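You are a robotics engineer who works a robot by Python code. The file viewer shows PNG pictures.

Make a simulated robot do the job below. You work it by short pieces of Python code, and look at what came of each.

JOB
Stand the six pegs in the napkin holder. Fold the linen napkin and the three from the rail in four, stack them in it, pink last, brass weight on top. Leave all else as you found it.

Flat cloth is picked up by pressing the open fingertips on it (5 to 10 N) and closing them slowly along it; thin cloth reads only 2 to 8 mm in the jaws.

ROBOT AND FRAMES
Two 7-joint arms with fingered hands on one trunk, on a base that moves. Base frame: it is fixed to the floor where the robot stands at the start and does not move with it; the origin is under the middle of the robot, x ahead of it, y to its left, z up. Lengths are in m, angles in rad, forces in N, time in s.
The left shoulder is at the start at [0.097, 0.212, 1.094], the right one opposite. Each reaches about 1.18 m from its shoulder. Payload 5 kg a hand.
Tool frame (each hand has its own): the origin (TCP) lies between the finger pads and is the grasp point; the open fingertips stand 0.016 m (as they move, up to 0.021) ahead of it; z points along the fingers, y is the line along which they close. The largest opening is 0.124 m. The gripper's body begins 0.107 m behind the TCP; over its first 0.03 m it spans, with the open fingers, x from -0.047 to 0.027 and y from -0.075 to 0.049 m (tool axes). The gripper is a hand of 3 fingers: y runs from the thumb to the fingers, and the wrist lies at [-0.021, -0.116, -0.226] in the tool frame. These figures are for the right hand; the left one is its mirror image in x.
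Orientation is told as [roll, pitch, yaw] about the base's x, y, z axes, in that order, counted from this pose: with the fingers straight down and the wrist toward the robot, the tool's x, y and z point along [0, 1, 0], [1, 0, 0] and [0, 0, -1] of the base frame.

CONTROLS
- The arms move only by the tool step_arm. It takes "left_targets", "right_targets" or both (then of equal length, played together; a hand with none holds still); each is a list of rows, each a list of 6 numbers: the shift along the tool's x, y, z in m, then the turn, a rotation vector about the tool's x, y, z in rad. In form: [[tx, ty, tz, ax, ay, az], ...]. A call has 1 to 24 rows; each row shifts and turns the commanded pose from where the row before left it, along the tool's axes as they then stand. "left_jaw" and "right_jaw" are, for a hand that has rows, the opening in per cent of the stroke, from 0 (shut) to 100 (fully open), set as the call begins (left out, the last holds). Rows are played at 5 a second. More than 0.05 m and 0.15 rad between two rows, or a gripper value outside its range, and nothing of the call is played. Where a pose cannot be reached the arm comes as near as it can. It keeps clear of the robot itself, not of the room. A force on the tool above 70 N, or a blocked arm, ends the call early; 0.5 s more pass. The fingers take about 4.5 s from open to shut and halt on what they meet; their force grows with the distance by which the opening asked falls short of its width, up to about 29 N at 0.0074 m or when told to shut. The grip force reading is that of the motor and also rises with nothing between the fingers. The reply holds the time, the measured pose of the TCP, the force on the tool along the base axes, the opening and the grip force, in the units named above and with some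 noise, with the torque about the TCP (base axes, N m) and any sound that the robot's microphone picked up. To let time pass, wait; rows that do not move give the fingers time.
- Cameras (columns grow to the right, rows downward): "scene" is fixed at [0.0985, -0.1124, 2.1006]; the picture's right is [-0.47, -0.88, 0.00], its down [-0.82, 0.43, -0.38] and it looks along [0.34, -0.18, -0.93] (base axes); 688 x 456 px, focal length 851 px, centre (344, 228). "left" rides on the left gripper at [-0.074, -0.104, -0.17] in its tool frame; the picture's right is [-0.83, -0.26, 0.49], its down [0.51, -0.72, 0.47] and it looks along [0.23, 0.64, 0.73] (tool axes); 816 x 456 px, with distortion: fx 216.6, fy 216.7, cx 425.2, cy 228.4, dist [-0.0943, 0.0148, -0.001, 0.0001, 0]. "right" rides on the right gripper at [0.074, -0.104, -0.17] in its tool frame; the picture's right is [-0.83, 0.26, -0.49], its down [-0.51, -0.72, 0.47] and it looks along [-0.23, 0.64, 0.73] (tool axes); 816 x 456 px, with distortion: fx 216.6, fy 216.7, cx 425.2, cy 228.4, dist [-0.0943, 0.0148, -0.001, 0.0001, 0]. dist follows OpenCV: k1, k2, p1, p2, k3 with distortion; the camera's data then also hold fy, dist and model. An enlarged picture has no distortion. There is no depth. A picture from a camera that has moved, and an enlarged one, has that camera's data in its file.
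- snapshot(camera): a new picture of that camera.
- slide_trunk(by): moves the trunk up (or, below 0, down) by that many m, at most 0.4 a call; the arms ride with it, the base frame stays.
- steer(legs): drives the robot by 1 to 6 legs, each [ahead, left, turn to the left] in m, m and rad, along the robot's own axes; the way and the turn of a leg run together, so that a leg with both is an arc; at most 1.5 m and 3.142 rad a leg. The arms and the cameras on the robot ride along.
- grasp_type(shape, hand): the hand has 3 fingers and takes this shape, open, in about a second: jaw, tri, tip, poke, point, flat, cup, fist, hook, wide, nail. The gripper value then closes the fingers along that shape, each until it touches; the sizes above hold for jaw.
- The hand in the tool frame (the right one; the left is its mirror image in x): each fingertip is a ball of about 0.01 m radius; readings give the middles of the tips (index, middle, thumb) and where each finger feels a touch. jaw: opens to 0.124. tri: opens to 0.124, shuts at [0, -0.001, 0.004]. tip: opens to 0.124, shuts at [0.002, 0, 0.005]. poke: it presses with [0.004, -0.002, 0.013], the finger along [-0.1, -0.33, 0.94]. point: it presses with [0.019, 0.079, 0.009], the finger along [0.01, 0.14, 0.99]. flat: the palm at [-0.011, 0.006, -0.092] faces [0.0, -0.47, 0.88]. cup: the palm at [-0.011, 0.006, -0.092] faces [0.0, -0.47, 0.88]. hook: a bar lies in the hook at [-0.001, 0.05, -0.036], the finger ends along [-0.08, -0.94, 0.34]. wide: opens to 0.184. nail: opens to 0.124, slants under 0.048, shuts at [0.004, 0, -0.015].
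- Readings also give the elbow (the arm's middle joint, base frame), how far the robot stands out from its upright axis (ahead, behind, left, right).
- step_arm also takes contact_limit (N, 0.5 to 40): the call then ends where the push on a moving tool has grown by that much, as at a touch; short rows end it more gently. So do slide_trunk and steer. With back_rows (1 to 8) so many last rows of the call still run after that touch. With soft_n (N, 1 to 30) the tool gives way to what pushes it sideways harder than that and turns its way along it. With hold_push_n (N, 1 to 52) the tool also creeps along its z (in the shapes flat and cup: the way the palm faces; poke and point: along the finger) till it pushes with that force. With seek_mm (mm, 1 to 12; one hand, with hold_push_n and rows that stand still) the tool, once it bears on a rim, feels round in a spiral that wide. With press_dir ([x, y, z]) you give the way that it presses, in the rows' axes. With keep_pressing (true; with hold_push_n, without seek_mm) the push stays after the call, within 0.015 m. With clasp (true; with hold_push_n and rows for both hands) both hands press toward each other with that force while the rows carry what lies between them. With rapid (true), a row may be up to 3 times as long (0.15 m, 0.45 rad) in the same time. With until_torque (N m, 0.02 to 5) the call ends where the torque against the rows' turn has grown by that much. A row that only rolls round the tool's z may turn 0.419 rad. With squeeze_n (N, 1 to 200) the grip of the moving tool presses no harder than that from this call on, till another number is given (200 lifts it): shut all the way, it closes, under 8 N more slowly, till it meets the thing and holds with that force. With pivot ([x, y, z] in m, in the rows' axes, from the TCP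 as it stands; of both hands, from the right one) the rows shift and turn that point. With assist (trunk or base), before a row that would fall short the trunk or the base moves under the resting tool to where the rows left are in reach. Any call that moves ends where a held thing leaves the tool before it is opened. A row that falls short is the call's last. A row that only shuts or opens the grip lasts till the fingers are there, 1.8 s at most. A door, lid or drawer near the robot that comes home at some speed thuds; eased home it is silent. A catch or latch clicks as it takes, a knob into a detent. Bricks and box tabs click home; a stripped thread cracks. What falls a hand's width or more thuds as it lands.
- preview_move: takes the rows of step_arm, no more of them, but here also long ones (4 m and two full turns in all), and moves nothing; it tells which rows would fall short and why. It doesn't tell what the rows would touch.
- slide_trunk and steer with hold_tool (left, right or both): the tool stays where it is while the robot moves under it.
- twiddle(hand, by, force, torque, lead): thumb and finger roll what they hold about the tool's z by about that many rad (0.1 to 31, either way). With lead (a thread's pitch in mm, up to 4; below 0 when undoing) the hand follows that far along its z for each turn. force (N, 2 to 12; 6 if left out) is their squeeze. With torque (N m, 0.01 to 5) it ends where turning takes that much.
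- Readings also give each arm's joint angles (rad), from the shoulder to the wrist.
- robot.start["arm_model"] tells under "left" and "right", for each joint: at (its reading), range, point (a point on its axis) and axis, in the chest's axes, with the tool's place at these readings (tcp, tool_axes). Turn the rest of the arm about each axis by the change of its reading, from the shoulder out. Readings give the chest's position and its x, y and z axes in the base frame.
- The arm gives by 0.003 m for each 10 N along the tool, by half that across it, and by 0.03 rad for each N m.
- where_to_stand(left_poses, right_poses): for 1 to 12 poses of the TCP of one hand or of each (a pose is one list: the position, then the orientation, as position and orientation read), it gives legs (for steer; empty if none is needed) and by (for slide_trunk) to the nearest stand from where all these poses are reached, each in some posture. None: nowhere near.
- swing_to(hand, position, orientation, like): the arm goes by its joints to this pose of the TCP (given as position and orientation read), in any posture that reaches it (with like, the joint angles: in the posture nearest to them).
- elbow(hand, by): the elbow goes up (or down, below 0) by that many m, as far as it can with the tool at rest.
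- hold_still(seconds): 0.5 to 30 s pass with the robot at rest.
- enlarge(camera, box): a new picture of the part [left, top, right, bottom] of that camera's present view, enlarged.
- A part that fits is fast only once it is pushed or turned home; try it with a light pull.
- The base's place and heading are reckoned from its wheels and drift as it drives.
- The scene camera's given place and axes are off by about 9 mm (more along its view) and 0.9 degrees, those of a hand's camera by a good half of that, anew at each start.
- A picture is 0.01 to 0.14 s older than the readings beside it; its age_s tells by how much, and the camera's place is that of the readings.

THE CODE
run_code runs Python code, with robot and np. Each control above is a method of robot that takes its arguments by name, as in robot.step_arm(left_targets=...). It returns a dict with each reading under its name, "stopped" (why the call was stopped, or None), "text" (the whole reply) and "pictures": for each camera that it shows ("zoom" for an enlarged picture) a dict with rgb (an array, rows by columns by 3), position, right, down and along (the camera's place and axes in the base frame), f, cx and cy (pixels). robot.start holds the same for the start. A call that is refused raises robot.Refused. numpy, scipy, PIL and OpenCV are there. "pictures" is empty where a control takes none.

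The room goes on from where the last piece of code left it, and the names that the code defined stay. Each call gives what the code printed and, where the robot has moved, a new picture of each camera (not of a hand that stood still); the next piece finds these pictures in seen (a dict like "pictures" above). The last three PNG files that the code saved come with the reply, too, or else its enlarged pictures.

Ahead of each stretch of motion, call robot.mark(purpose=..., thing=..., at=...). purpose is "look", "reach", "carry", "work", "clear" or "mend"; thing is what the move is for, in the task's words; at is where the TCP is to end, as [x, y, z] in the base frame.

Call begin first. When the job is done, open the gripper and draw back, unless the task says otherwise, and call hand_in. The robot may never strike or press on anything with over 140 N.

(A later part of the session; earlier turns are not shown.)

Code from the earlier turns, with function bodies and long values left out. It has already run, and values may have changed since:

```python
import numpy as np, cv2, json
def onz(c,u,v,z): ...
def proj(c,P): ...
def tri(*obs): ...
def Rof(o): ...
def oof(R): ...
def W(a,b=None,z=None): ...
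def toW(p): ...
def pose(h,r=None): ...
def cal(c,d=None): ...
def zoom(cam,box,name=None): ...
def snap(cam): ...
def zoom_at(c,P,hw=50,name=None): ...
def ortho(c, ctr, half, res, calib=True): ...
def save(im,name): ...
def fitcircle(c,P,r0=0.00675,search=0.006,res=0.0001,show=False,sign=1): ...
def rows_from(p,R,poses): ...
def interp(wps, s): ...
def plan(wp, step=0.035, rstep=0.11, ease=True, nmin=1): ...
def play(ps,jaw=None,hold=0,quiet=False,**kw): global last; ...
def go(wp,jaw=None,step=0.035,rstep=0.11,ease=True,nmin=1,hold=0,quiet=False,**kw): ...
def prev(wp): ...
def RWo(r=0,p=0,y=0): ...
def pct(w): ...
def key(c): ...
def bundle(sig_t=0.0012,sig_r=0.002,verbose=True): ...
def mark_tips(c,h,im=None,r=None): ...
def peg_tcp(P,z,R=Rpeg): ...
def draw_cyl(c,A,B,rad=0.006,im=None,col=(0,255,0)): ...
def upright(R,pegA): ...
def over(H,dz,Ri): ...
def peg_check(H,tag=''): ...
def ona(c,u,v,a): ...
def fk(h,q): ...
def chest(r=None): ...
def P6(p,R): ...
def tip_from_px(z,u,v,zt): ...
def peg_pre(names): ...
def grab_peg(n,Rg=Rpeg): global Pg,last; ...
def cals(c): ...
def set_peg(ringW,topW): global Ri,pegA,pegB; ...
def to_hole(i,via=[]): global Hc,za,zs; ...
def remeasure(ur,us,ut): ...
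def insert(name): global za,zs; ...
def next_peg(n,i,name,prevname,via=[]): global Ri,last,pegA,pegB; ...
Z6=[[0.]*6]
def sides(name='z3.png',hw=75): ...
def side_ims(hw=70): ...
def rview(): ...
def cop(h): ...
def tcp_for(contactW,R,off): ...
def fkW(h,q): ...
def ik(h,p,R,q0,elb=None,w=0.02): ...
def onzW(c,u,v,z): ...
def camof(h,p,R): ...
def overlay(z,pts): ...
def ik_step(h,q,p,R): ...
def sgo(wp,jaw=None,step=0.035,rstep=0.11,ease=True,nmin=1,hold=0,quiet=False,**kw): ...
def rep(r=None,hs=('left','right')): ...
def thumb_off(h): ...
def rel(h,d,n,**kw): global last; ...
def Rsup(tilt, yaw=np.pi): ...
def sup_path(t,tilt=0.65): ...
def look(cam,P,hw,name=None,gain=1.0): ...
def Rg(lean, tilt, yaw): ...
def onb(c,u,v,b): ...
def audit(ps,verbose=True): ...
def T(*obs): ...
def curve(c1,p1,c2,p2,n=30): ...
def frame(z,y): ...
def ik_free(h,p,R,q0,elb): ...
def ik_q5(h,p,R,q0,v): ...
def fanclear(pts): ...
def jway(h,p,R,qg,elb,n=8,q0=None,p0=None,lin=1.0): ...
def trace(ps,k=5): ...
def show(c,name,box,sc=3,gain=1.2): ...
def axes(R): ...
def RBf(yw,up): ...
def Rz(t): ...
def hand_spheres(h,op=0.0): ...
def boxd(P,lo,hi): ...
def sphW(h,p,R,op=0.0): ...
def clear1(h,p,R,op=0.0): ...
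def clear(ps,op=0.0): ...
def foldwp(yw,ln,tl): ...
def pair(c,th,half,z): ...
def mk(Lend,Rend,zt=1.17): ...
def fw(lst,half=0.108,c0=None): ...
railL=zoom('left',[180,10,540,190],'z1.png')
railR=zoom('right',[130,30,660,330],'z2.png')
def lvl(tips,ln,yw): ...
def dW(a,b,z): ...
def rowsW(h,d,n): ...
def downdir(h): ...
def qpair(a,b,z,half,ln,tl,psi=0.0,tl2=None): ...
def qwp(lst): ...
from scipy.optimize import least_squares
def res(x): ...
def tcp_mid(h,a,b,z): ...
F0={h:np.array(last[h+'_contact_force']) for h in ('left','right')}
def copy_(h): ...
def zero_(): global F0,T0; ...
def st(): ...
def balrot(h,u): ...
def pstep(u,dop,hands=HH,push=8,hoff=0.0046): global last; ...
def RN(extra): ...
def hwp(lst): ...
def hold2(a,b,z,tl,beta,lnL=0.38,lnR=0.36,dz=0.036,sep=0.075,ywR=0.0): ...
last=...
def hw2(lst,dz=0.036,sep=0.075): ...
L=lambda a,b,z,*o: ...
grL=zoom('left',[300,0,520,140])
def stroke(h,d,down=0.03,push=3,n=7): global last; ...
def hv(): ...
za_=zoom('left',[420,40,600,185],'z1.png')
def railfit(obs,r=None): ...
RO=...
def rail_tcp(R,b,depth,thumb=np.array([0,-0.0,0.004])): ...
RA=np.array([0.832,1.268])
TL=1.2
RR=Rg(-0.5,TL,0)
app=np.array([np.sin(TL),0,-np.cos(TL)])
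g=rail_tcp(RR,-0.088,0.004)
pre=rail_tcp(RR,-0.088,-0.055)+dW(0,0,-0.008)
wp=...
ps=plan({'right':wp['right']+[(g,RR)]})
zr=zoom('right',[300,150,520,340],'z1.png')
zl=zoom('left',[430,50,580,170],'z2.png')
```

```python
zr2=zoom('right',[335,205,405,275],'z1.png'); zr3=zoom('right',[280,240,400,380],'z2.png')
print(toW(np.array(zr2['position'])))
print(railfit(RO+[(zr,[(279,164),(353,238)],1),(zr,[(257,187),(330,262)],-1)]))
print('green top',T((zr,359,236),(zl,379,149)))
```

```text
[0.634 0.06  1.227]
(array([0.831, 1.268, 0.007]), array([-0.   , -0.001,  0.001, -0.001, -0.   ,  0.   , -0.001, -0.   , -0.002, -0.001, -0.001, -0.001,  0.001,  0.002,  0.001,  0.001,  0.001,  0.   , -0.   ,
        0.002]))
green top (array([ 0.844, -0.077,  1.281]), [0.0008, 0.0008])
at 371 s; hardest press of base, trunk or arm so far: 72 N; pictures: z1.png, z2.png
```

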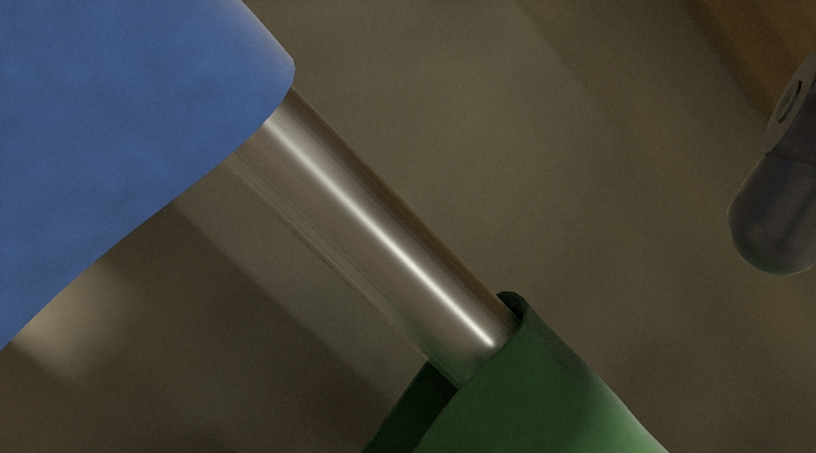

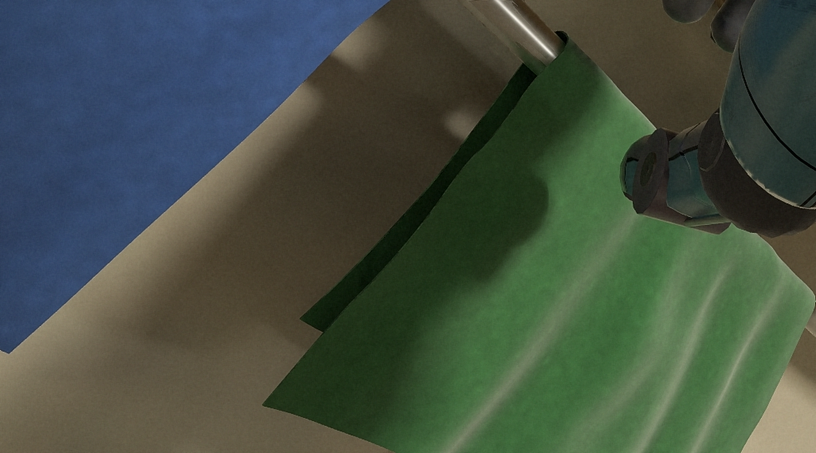

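```python
print('edge',ona(zr2,490,352,0.824),ona(zr2,490,352,0.83),T((zr2,490,352),(zl,377,172)))
print('front',T((zr3,263,405),(zl,271,397)),T((zr3,263,405),(grL,267,429)),'back',T((zr3,300,319),(zl,272,361)))
print('blue front R',T((zr3,8,353),(zl,187,385)))
print(railfit(RO+[(zr2,[(293,88),(497,294)],1),(zr2,[(228,158),(428,360)],-1)]*2))
print(railfit([(zr2,[(293,88),(497,294)],1),(zr2,[(228,158),(428,360)],-1),(railR,[(428,155),(488,134)],1),(railR,[(430,173),(492,151)],-1)]))
print(np.round(toW(np.array(railR['position'])),3),np.round(toW(np.array(grL['position'])),3),np.round(toW(np.array(railL['position'])),3))
```

```text
edge [ 0.824 -0.067  1.265] [ 0.83  -0.071  1.266] (array([ 0.85 , -0.085,  1.271]), [0.0004, 0.0004])
front (array([ 0.812, -0.056,  1.145]), [0.0005, 0.0005]) (array([ 0.825, -0.064,  1.14 ]), [0.0005, 0.0005]) back (array([ 0.823, -0.054,  1.162]), [0.0003, 0.0003])
blue front R (array([0.815, 0.001, 1.138]), [0.0002, 0.0002])
(array([0.832, 1.267, 0.007]), array([-0.   , -0.001,  0.001, -0.001, -0.   , -0.   , -0.001, -0.001, -0.002, -0.001, -0.001, -0.001,  0.001,  0.002,  0.001,  0.001,  0.   ,  0.   , -0.   ,
        0.002,  0.   ,  0.   , -0.   ,  0.002]))
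(array([0.83 , 1.267, 0.007]), array([-0.   , -0.001, -0.   ,  0.001,  0.   ,  0.001, -0.001, -0.   ]))
[0.587 0.012 1.343] [ 0.359 -0.128  1.157] [0.416 0.044 1.355]
at 371 s; hardest press of base, trunk or arm so far: 72 N; pictures: none, as the robot has not moved
```

```python
RA=np.array([0.831,1.267])
g=rail_tcp(RR,-0.091,0.006); mid=rail_tcp(RR,-0.091,-0.02)
go({'right':[(mid,RR),(g,RR)]},nmin=7,contact_limit=6)
F0['right']=np.array(last['right_contact_force'])
last=robot.step_arm(right_targets=Z6*9,right_jaw=0,squeeze_n=7)
def FW(h): return np.round(toW(np.array(last[h+'_contact_force'])-F0[h])-toW(np.zeros(3)),1)
def info(h): print(h[0],np.round(toW(pose(h)[0]),4),'F',FW(h),'open',last[h+'_opening'],'g',last[h+'_gripper_force'],last[h+'_fingertips'],[l for l in last['text'].split('\n') if l.startswith(h+'_touch')],last['stopped'])
info('right')
zr=zoom('right',[350,195,490,315],'z1.png'); zl=zoom('left',[450,55,560,145],'z2.png')
```

```text
r W [ 0.832 -0.09   1.265] rpy [-0.504 -1.197 -0.002] F [ 0.5  0.3 -0.2] Tb -0.05 open 0.0454 g 0.1 elb [ 0.35 -0.37  1.26] t 373.5
r [ 0.832 -0.089  1.267] F [ 0.1 -0.3  4.7] open 0.0076 g 6.6 [[0.0086, 0.0174, 0.0069], [-0.0154, 0.015, 0.0059], [-0.0014, -0.0189, 0.0041]] ['right_touch: [-, [-0.0126, 0.0064, 0.0104], -]'] None
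at 377 s; hardest press of base, trunk or arm so far: 72 N; pictures: scene, right, z1.png, z2.png
```

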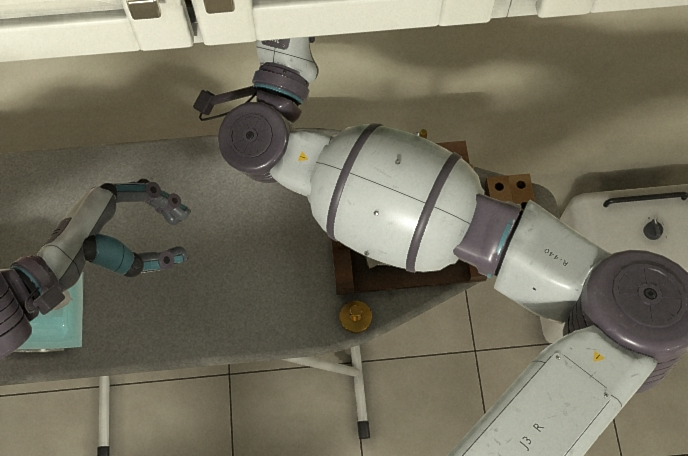

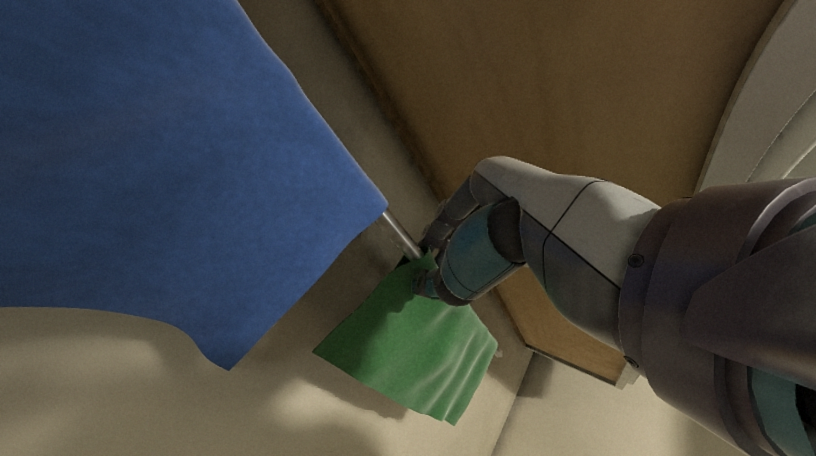

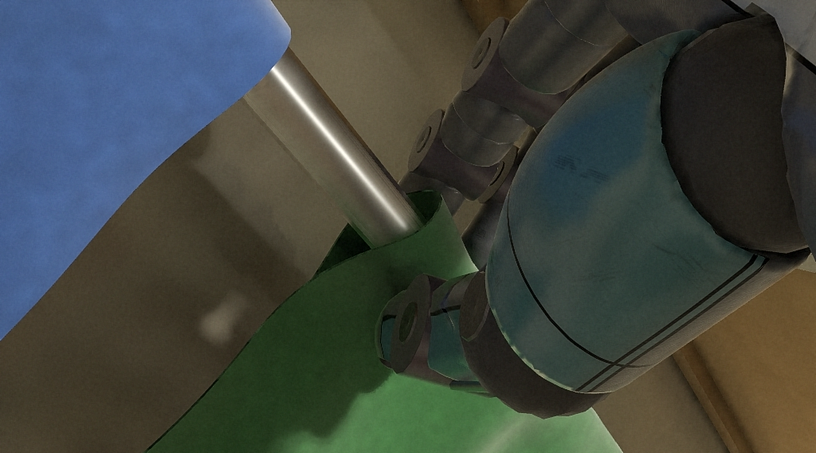

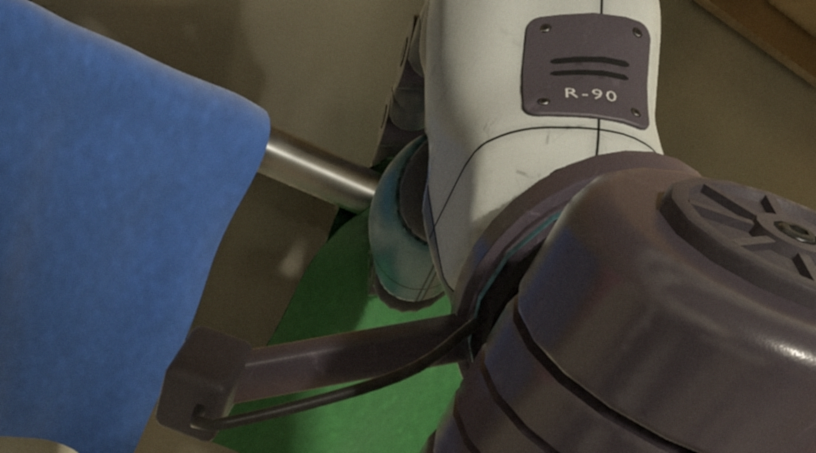

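```python
p_,R_=pose('right'); cr=toW(p_+R_@np.array([0,-0.001,0.0087])); print('rail by touch',cr)
RA=np.array([cr[0],cr[2]])
last=robot.step_arm(right_targets=Z6*2,right_jaw=pct(0.032))
g=rail_tcp(RR,-0.091,0.0065)
go({'right':[(g,RR)]},nmin=3)
last=robot.step_arm(right_targets=Z6*7,right_jaw=0,squeeze_n=7)
info('right')
zr=zoom('right',[350,195,490,315],'z1.png')
```

```text
rail by touch [ 0.838 -0.094  1.264]
r W [ 0.842 -0.089  1.261] rpy [-0.504 -1.194  0.007] F [ 0.5  0.  -0.2] Tb -0.04 open 0.0334 g 0.0 elb [ 0.35 -0.36  1.26] t 379.9
r [ 0.843 -0.09   1.261] F [ 4.1 -0.3  2.6] open 0.0063 g 6.7 [[0.009, 0.0118, 0.0061], [-0.0145, 0.0189, 0.0049], [-0.0003, -0.0136, 0.0038]] [] None
at 383 s; hardest press of base, trunk or arm so far: 72 N; pictures: scene, right, z1.png
```

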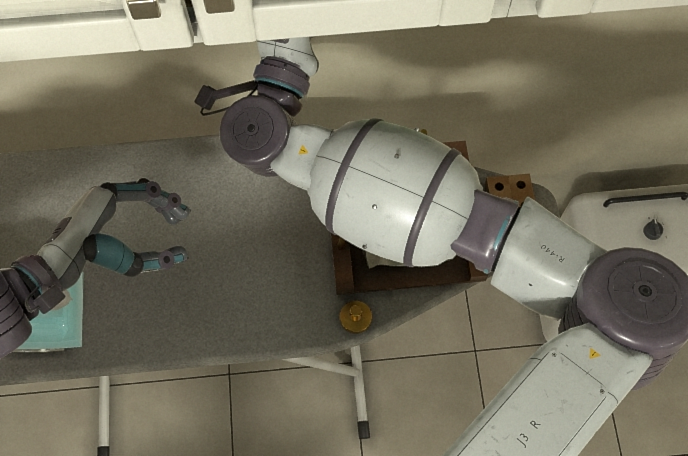

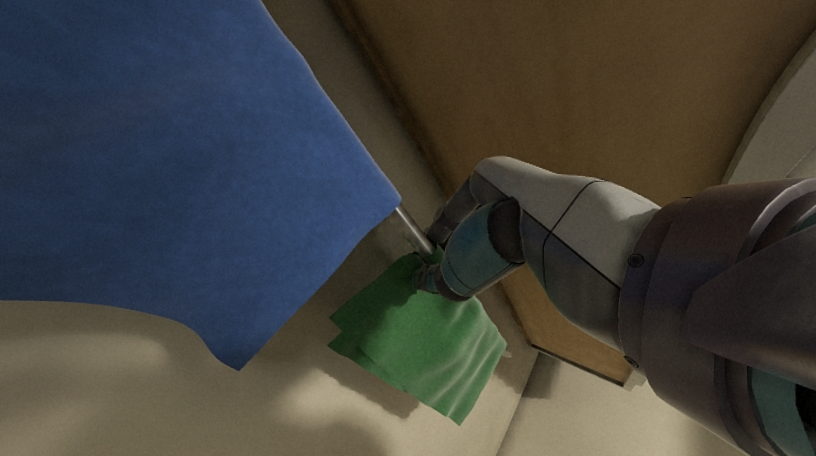

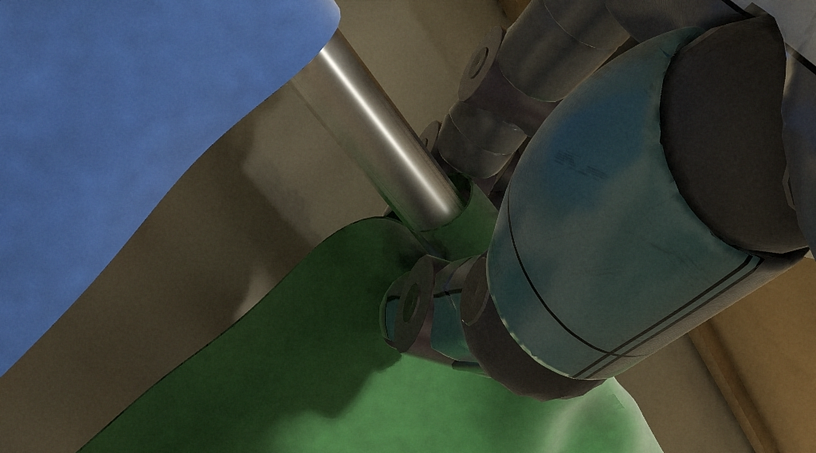

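```python
robot.mark(purpose='work',thing='green napkin, pinch its fold off the rail',at=list(pose('right')[0]+dW(*(-0.04*app))))
last=robot.step_arm(right_targets=rowsW('right',-0.014*app,8),contact_limit=25); info('right')
zr=zoom('right',[350,195,490,315],'z1.png')
if not last['stopped'] or 'held' in last['stopped']:
    last=robot.step_arm(right_targets=rowsW('right',-0.022*app,16),contact_limit=25); info('right')
    zr=zoom('right',[350,195,490,315],'z2.png')
```

```text
r [ 0.834 -0.091  1.264] F [11.6  0.6  0.9] open 0.0057 g 7.0 [[0.0091, 0.0169, 0.0077], [-0.0145, 0.0189, 0.0049], [0.0023, -0.0154, 0.0035]] ['right_touch: [[0.007, 0.0099, 0.0033], -, [0.0007, -0.0058, 0.0032]]'] None
r [ 0.808 -0.09   1.274] F [ 0.1 -0.1  0.1] open 0.0029 g 7.0 [[0.0088, 0.0076, 0.0053], [-0.0147, 0.0133, 0.0034], [-0.0006, -0.0085, 0.0032]] [] None
at 390 s; hardest press of base, trunk or arm so far: 72 N; pictures: scene, right, z1.png, z2.png
```

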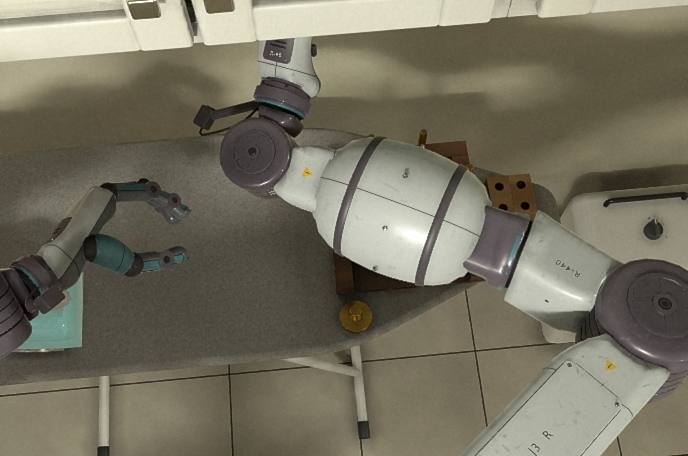

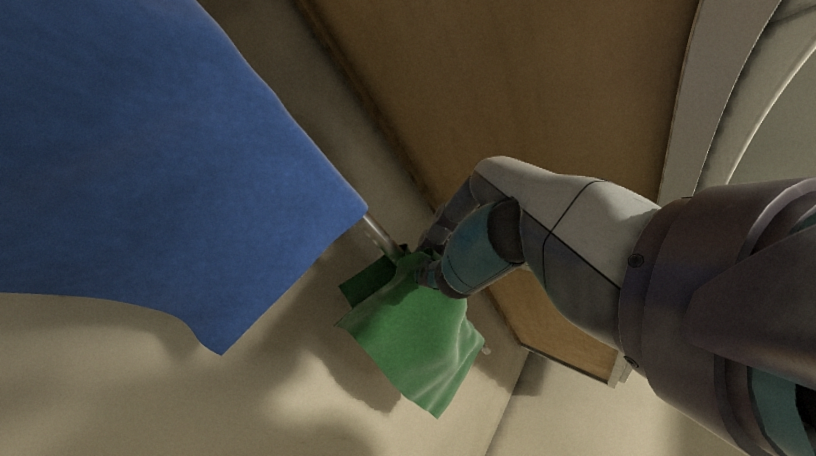

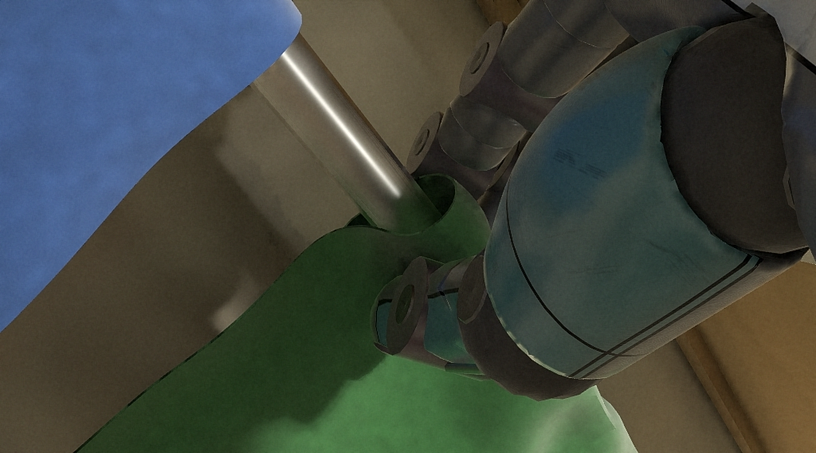

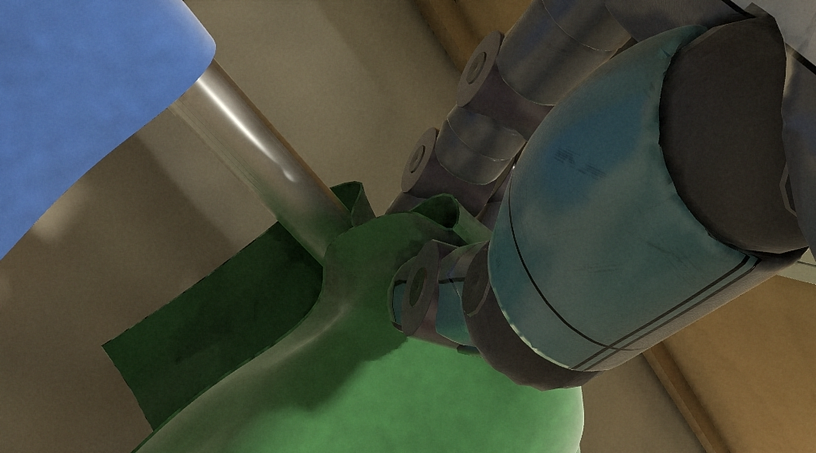

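```python
wp={'right':[(W(0.74,-0.088,1.275),Rg(-0.45,1.1,0)),(W(0.675,-0.06,1.262),Rg(-0.3,0.95,0)),(W(0.655,0.0,1.235),Rg(-0.15,0.87,0)),(W(0.655,0.04,1.21),Rg(-0.1,0.85,0))],
    'left':[L(0.55,0.12,1.10,-0.9,0.1,0),L(0.58,0.17,1.10,-1.05,0.1,0),L(0.61,0.2,1.10,-1.15,0.05,0),L(0.64,0.21,1.10,-1.25,0.0,0)]}
ps=plan(wp); audit(ps); clear(ps,0.03); r=prev(wp)
```

```text
audit right fan 0.089 cab 0.025 limit 0.03 elbow end [ 0.32 -0.39  1.26] q [ 1.42  1.02 -1.42  2.47 -0.17 -1.52  1.45]
audit left fan 0.785 cab 0.158 limit 0.15 elbow end [0.27 0.79 1.16] q [ 1.01  0.96 -1.12  2.1   0.67 -0.31  1.82]
clear right peg 0.239@0 wall 0.295@0 wt 0.298@0 iron 0.263@8 board 0.301@8 rail 0.021@0 cab 0.010@3 back 0.120@0 n 9
clear left peg 0.234@0 wall 0.262@0 wt 0.275@0 iron 0.079@8 board 0.197@8 rail 0.174@8 cab 0.164@8 back 0.241@8 n 9
hands apart 0.095@1
every row is in reach
left fingertips at the last pose, as now bent (base frame): [[0.691, -0.075, 1.107], [0.695, -0.068, 1.083], [0.645, -0.05, 1.099]]
right fingertips at the last pose, as now bent (base frame): [[0.631, -0.216, 1.212], [0.622, -0.238, 1.218], [0.615, -0.219, 1.201]]
at 390 s; hardest press of base, trunk or arm so far: 72 N; pictures: scene
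```

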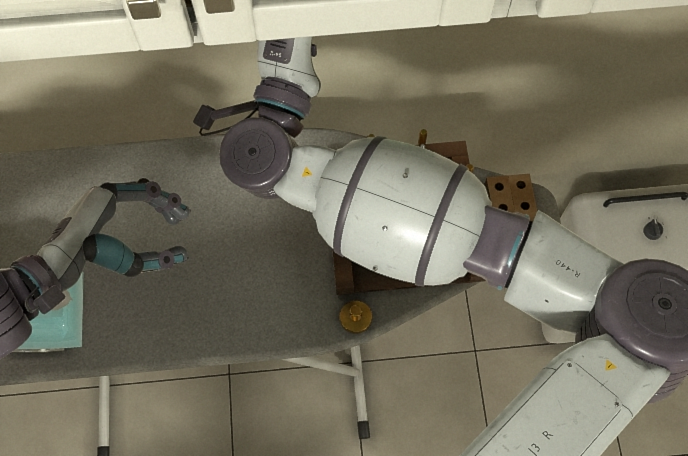

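```python
last=robot.step_arm(right_targets=Z6*2,right_jaw=0,squeeze_n=200); info('right')
wp['right']=[(W(0.74,-0.088,1.265),Rg(-0.45,1.17,0)),(W(0.68,-0.06,1.248),Rg(-0.3,1.0,0)),(W(0.66,0.0,1.228),Rg(-0.15,0.88,0)),(W(0.66,0.04,1.21),Rg(-0.1,0.85,0))]
clear(plan(wp),0.01)
robot.mark(purpose='carry',thing='green napkin off the rail',at=list(wp['right'][-1][0]))
sgo(wp,jaw={'left':pct(0.07)},nmin=18,hold=5)
info('right')
zl=zoom('left',[380,130,680,400],'z1.png'); zr=zoom('right',[330,200,560,456],'z2.png'); zs=zoom('scene',[150,60,330,260],'z3.png')
```

```text
r [ 0.808 -0.09   1.273] F [0.1 0.  0. ] open 0.0 g 25.5 [[0.0097, 0.0074, 0.0049], [-0.0149, 0.0107, 0.0031], [-0.0014, -0.0067, 0.0018]] [] None
clear right peg 0.233@0 wall 0.287@1 wt 0.285@1 iron 0.262@8 board 0.307@1 rail 0.018@0 cab 0.027@0 back 0.124@0 n 9
clear left peg 0.234@0 wall 0.263@0 wt 0.277@0 iron 0.079@8 board 0.197@8 rail 0.174@8 cab 0.164@8 back 0.245@8 n 9
hands apart 0.087@1
audit right fan 0.087 cab 0.037 limit 0.04 elbow end [ 0.32 -0.39  1.26] q [ 1.43  1.02 -1.43  2.46 -0.17 -1.51  1.46]
audit left fan 0.785 cab 0.158 limit 0.15 elbow end [0.27 0.79 1.16] q [ 1.01  0.96 -1.12  2.1   0.66 -0.31  1.83]
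r W [0.66 0.04 1.21] rpy [-0.098 -0.854 -0.004] F [ 0.4  0.1 -0.4] Tb -0.02 open 0.0 g 28.4 elb [ 0.32 -0.39  1.26] t 396.2
l W [0.64  0.211 1.1  ] rpy [-1.251  0.002  0.   ] F [-0.3 -0.   0.1] Tb -0.04 open 0.0668 g 0.0 elb [0.27 0.79 1.16] t 396.2
r [0.66 0.04 1.21] F [-0.1 -0.3 -0.2] open 0.0 g 28.4 [[0.0106, 0.0057, 0.005], [-0.0149, 0.0107, 0.0031], [-0.0022, -0.0061, 0.0021]] [] None
at 398 s; hardest press of base, trunk or arm so far: 72 N; pictures: scene, right, left, z1.png, z2.png, z3.png
```

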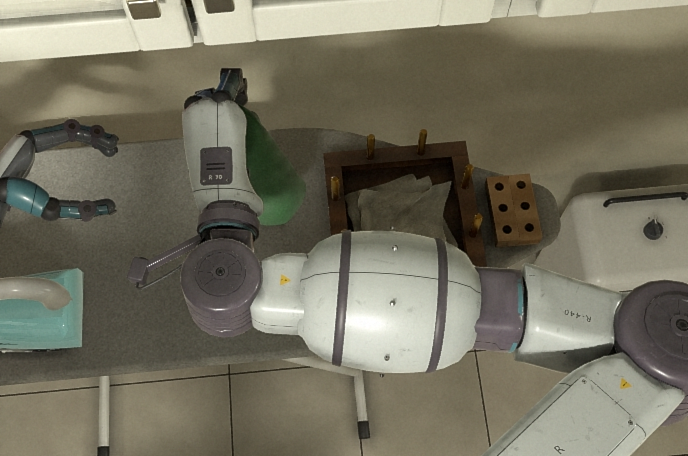

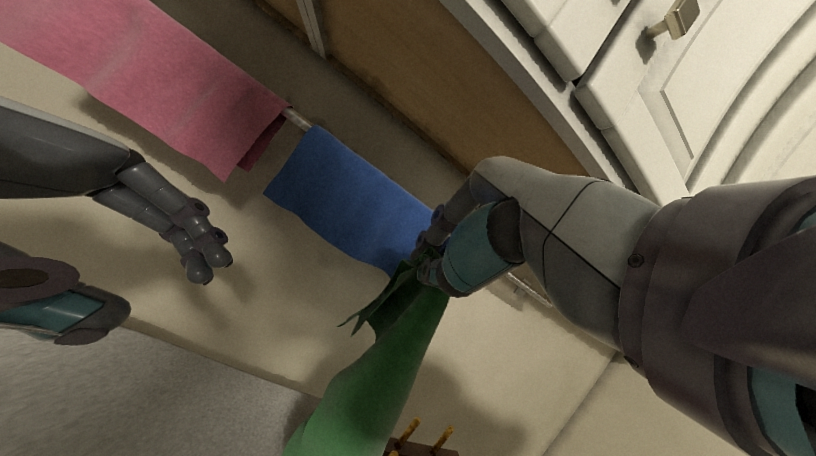

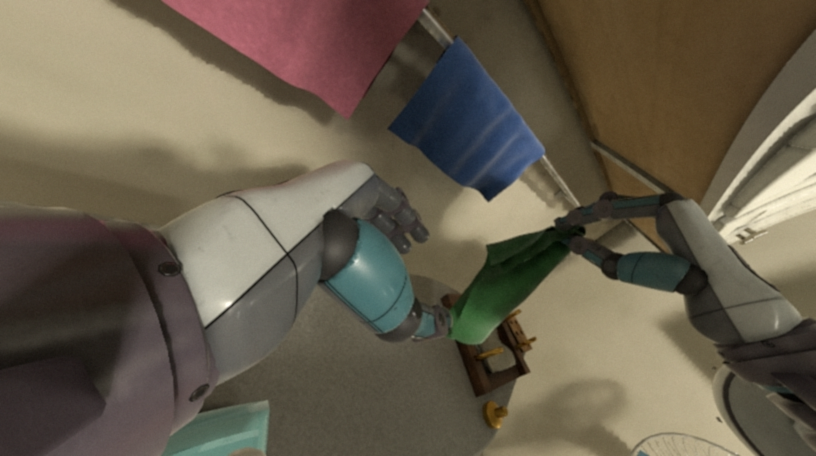

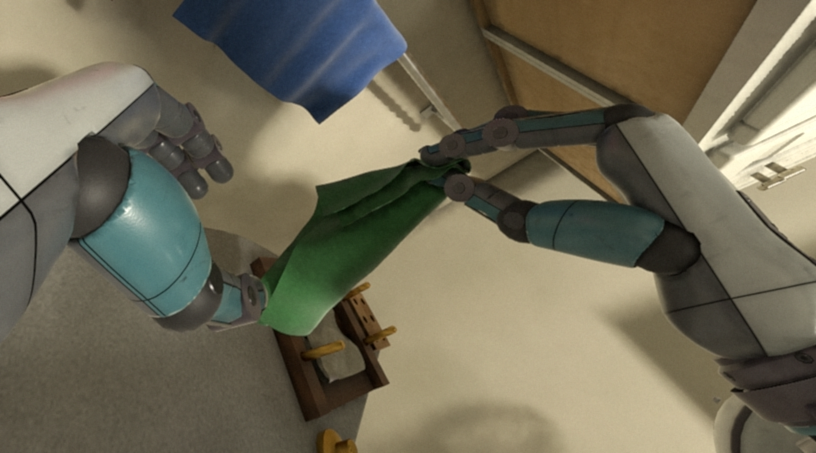

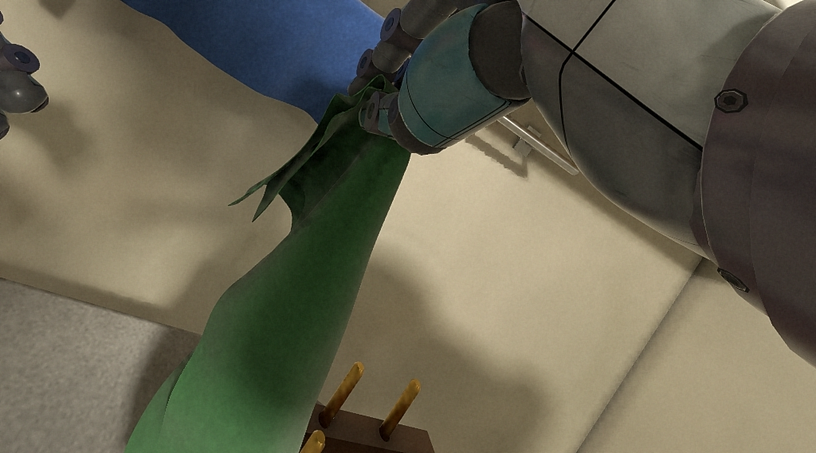

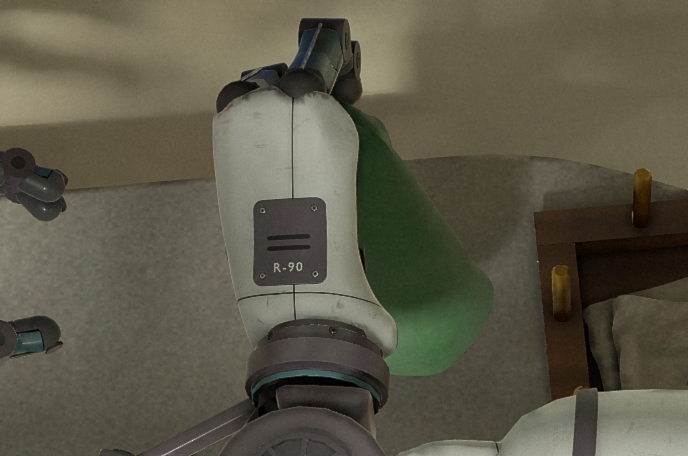

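```python
zl=zoom('left',[460,205,600,305],'z1.png'); zr=zoom('right',[320,245,440,365],'z2.png')
```

```text
at 399 s; hardest press of base, trunk or arm so far: 72 N; pictures: z1.png, z2.png
```

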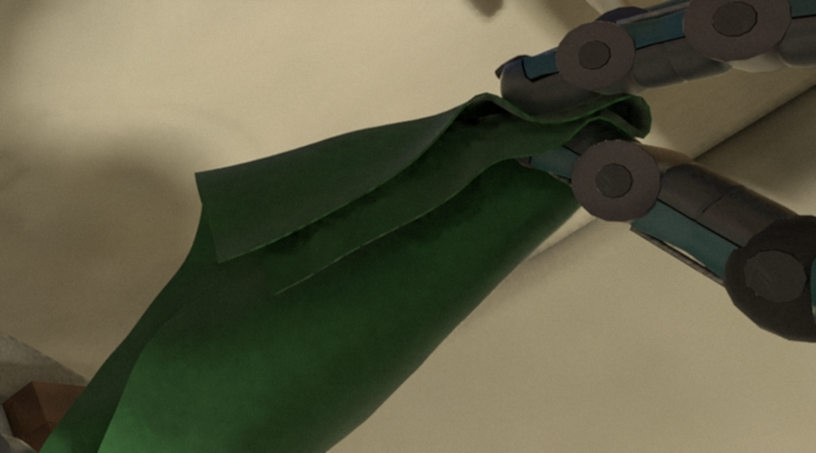

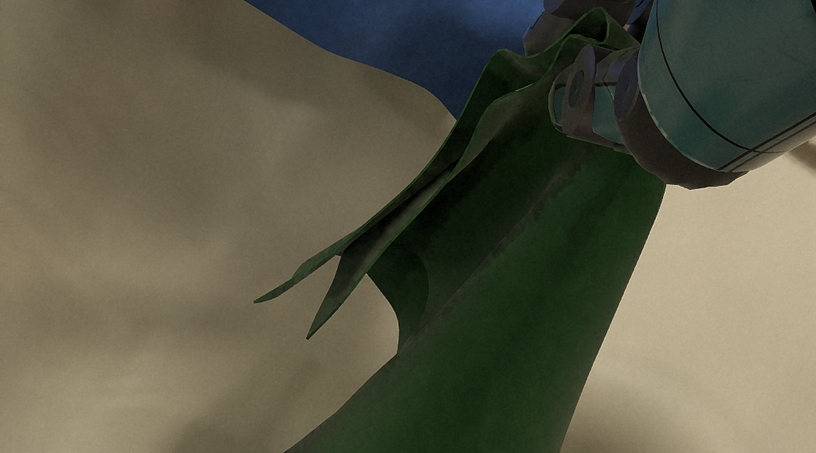

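```python
print('outer corner',T((zl,217,262),(zr,254,302)),'inner corner',T((zl,276,294),(zr,307,339)))
print('outer short\n',curve(zl,[(225,259),(290,235),(350,204),(410,165),(450,122),(484,95)],zr,[(254,302),(290,280),(330,250),(380,213),(420,175),(460,122),(497,50),(515,55)]))
print('inner short\n',curve(zl,[(285,290),(340,258),(400,228),(450,198),(495,163)],zr,[(307,339),(350,290),(400,232),(450,180),(490,135),(520,90)]))
print('far pt',T((zl,196,173),(zr,303,262)),T((zl,196,173),(zr,340,254)),T((zl,196,173),(zr,367,273)),T((zl,196,173),(zr,398,320)))
print(np.round(toW(np.array(zl['position'])),3),np.round(toW(np.array(zr['position'])),3))
```

```text
outer corner (array([0.668, 0.08 , 1.109]), [0.0, 0.0]) inner corner (array([0.653, 0.066, 1.116]), [0.0006, 0.0006])
outer short
 [[0.667 0.079 1.112 0.   ]
 [0.665 0.072 1.132 0.   ]
 [0.665 0.065 1.152 0.   ]
 [0.666 0.062 1.173 0.   ]
 [0.67  0.062 1.19  0.   ]
 [0.67  0.063 1.202 0.   ]]
inner short
 [[0.653 0.066 1.119 0.   ]
 [0.653 0.064 1.139 0.   ]
 [0.651 0.062 1.159 0.   ]
 [0.652 0.059 1.176 0.   ]
 [0.654 0.057 1.191 0.   ]]
far pt (array([0.706, 0.066, 1.109]), [0.0042, 0.0042]) (array([0.714, 0.054, 1.108]), [0.0005, 0.0005]) (array([0.723, 0.039, 1.102]), [0.0009, 0.0009]) (array([0.737, 0.014, 1.088]), [0.0051, 0.0051])
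[0.536 0.35  1.222] [0.47  0.131 1.239]
at 399 s; hardest press of base, trunk or arm so far: 72 N; pictures: none, as the robot has not moved
```

```python
RB,zf=RBf(0.45,0.05)
PBg=np.array([0.665,0.064,1.118])
wp={'right':[(W(0.655,0.04,1.197),Rg(-0.08,0.52,0))],'left':[(W(*(PBg-0.075*zf)),RB)]}
ps=plan({'right':wp['right']*2,'left':wp['left']+[(W(*PBg),RB)]}); audit(ps); clear(ps,0.05)
robot.mark(purpose='reach',thing='green napkin, the two corners below the held fold',at=list(W(*PBg)))
sgo(wp,jaw={'left':pct(0.055)},nmin=10,hold=4)
zl=zoom('left',[380,170,560,350],'z1.png'); zr=zoom('right',[300,230,460,400],'z2.png'); zs=zoom('scene',[150,90,310,240],'z3.png')
```

```text
audit right fan 0.141 cab 0.056 limit 0.05 elbow end [ 0.33 -0.39  1.29] q [ 1.52  1.01 -1.33  2.41  0.32 -1.51  1.35]
audit left fan 0.771 cab 0.164 limit 0.33 elbow end [0.16 0.48 0.9 ] q [ 0.4   0.17 -0.63  2.06 -0.26 -0.54  2.06]
clear right peg 0.238@6 wall 0.286@6 wt 0.319@6 iron 0.265@0 board 0.289@6 rail 0.135@6 cab 0.030@6 back 0.241@4 n 9
clear left peg 0.194@8 wall 0.236@8 wt 0.279@8 iron 0.037@5 board 0.149@6 rail 0.176@8 cab 0.171@0 back 0.229@8 n 9
hands apart 0.037@8
audit right fan 0.141 cab 0.056 limit 0.05 elbow end [ 0.33 -0.39  1.29] q [ 1.52  1.01 -1.33  2.41  0.32 -1.51  1.35]
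audit left fan 0.824 cab 0.162 limit 0.33 elbow end [0.12 0.55 0.9 ] q [ 0.32  0.31 -0.57  2.18 -0.19 -0.52  2.08]
r W [0.655 0.04  1.197] rpy [-0.079 -0.515  0.005] F [ 0.3  0.2 -0.5] Tb -0.03 open 0.0 g 29.0 elb [ 0.33 -0.39  1.29] t 402.1
l W [0.632 0.131 1.114] rpy [-1.62  -0.003  0.452] F [-0.4 -0.1 -0.2] Tb -0.05 open 0.0554 g 0.0 elb [0.12 0.55 0.9 ] t 402.1
at 402 s; hardest press of base, trunk or arm so far: 72 N; pictures: scene, right, left, z1.png, z2.png, z3.png
```

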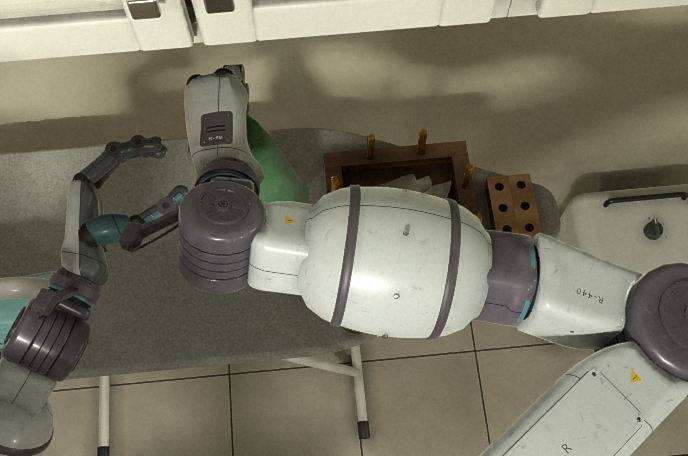

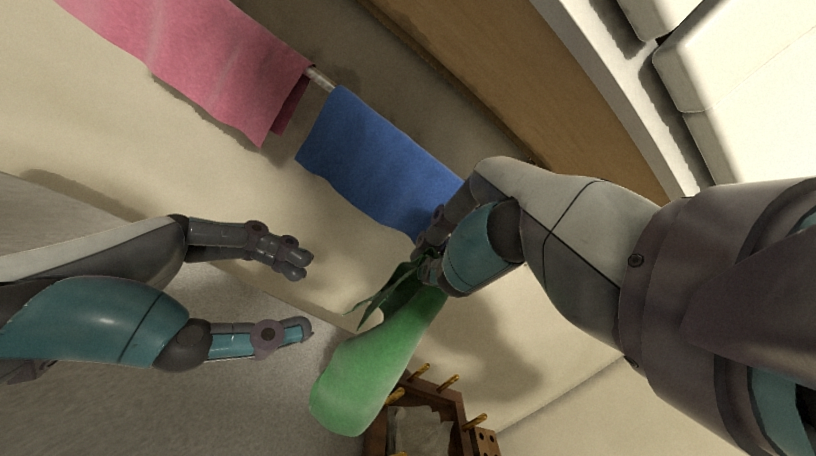

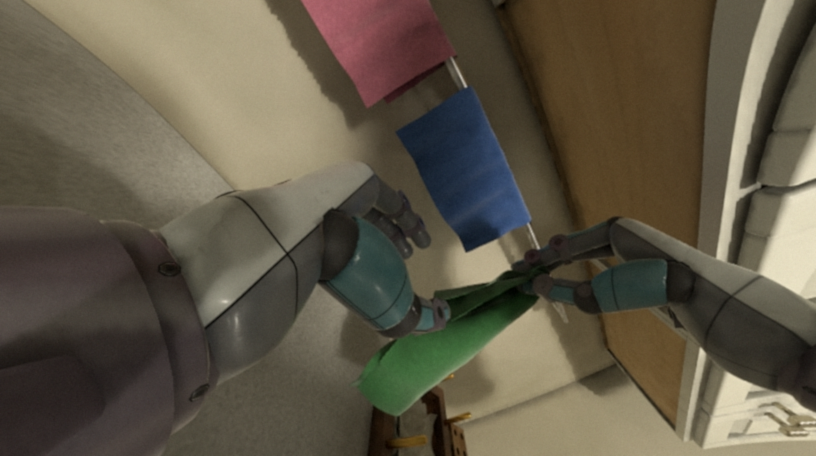

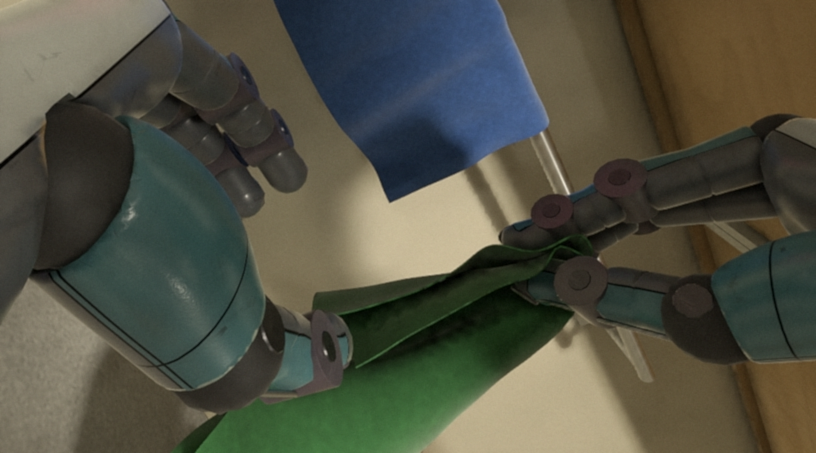

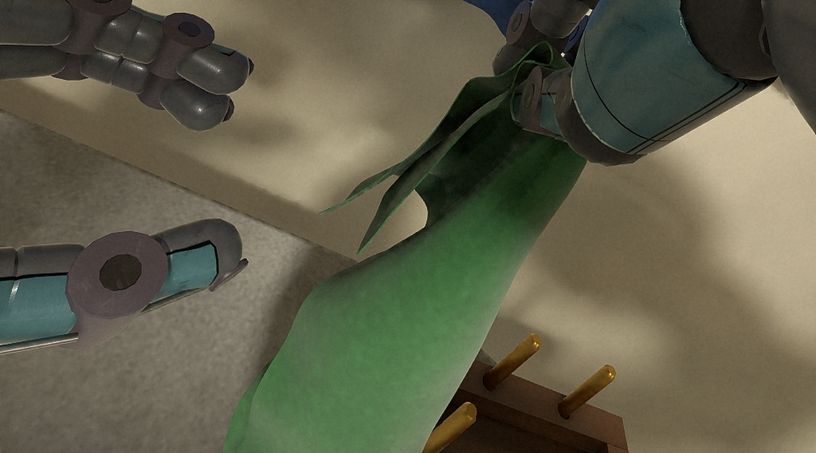

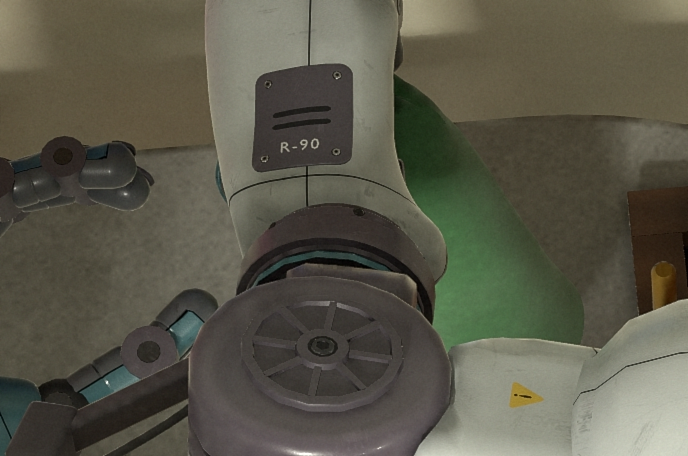

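```python
ci=T((zl,357,367),(zr,358,253)); print('inner',ci)
print('inner short\n',curve(zl,[(365,363),(410,336),(460,308),(510,285)],zr,[(358,253),(385,217),(420,175),(460,135),(495,105),(515,88)]))
print('outer short\n',curve(zl,[(345,315),(390,300),(430,283),(470,262)],zr,[(320,212),(345,202),(400,172),(425,143),(450,108),(475,78)]))
print('far',T((zl,314,293),(zr,400,175)),T((zl,314,293),(zr,415,188)))
for z in (1.09,1.095,1.1): print(onzW(zr,320,212,z))
print('thumb',T((zl,335,338),(zr,215,247)),toW(pose('left')[0]+pose('left')[1]@np.array(last['left_fingertips'][2])))
```

```text
inner (array([0.627, 0.062, 1.107]), [0.0006, 0.0006])
inner short
 [[0.625 0.063 1.112 0.   ]
 [0.628 0.064 1.135 0.   ]
 [0.632 0.062 1.16  0.   ]
 [0.635 0.058 1.183 0.   ]]
outer short
 [[0.645 0.075 1.111 0.   ]
 [0.655 0.061 1.13  0.   ]
 [0.653 0.062 1.152 0.   ]
 [0.652 0.064 1.173 0.   ]]
far (array([0.707, 0.043, 1.081]), [0.0008, 0.0008]) (array([0.715, 0.031, 1.074]), [0.0051, 0.0051])
[0.653 0.079 1.09 ]
[0.649 0.08  1.095]
[0.644 0.081 1.1  ]
thumb (array([0.597, 0.112, 1.12 ]), [0.0005, 0.0005]) [0.6   0.112 1.114]
at 402 s; hardest press of base, trunk or arm so far: 72 N; pictures: none, as the robot has not moved
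```

```python
RB,zf=RBf(0.45,0.05)
PBg=np.array([0.657,0.055,1.125])-0.004*zf
wp={'left':[(W(*(PBg-0.04*zf)),RB),(W(*PBg),RB)]}
sgo(wp,jaw={'left':pct(0.066)},nmin=7)
zl=zoom('left',[380,170,560,350],'z1.png'); zr=zoom('right',[300,230,460,400],'z2.png')
```

```text
audit left fan 0.763 cab 0.209 limit 0.34 elbow end [0.16 0.48 0.89] q [ 0.39  0.16 -0.64  2.08 -0.27 -0.57  2.06]
l W [0.656 0.058 1.125] rpy [-1.62  -0.003  0.452] F [-0.3  0.1  0.2] Tb 0.02 open 0.0638 g 0.0 elb [0.16 0.47 0.89] t 404.0
at 404 s; hardest press of base, trunk or arm so far: 72 N; pictures: scene, left, z1.png, z2.png
```

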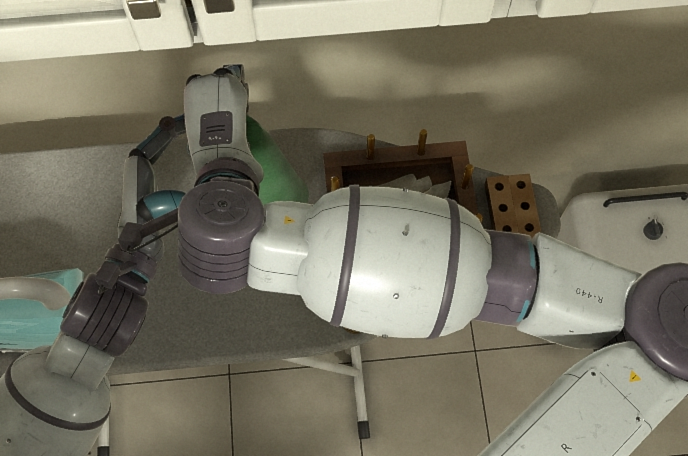

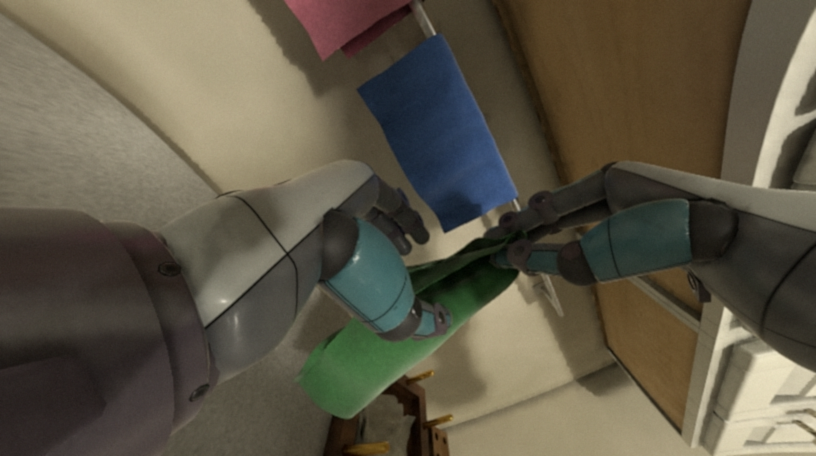

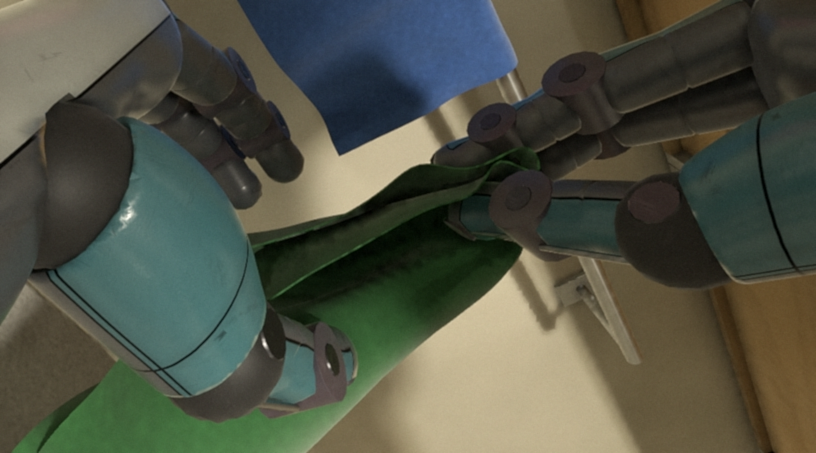

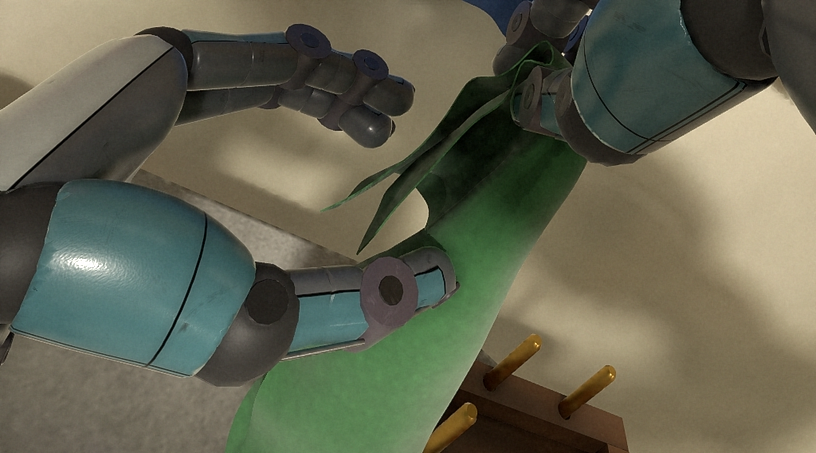

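```python
print(curve(zl,[(300,312),(350,293),(400,275),(450,255)],zr,[(330,278),(380,255),(428,228),(470,188),(520,145)]))
for px in [(428,228),(400,243),(450,208),(470,188)]:
    print(px,[np.round(onzW(zr,*px,z),3) for z in (1.125,1.10)])
p_,R_=pose('left'); print([np.round(toW(p_+R_@np.array(t)),3) for t in last['left_fingertips']])
```

```text
[[0.616 0.059 1.128 0.   ]
 [0.628 0.047 1.142 0.   ]
 [0.624 0.048 1.162 0.   ]
 [0.624 0.046 1.18  0.   ]]
(428, 228) [array([0.638, 0.042, 1.125]), array([0.662, 0.03 , 1.1  ])]
(400, 243) [array([0.625, 0.053, 1.125]), array([0.648, 0.042, 1.1  ])]
(450, 208) [array([0.653, 0.033, 1.125]), array([0.681, 0.019, 1.1  ])]
(470, 188) [array([0.671, 0.023, 1.125]), array([0.701, 0.008, 1.1  ])]
[array([0.695, 0.073, 1.136]), array([0.696, 0.071, 1.109]), array([0.617, 0.036, 1.125])]
at 404 s; hardest press of base, trunk or arm so far: 72 N; pictures: none, as the robot has not moved
```

```python
p_,R_=pose('left')
rows=rowsW('left',(-0.001,0.017,0),3)
last=robot.step_arm(left_targets=rows)
last=robot.step_arm(left_targets=rowsW('left',(0.003,-0.004,0),3)+rowsW('left',(0.003,-0.011,0),4),left_jaw=pct(0.028)); info('left')
zl=zoom('left',[380,190,540,330],'z1.png'); zr=zoom('right',[310,230,450,370],'z2.png')
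```

```text
l [0.66  0.06  1.125] F [-0.2  0.   0.3] open 0.0273 g 0.0 [[-0.009, 0.0235, 0.0048], [0.0159, 0.0229, 0.0048], [-0.0002, -0.0245, 0.0044]] [] None
at 408 s; hardest press of base, trunk or arm so far: 72 N; pictures: scene, left, z1.png, z2.png
```

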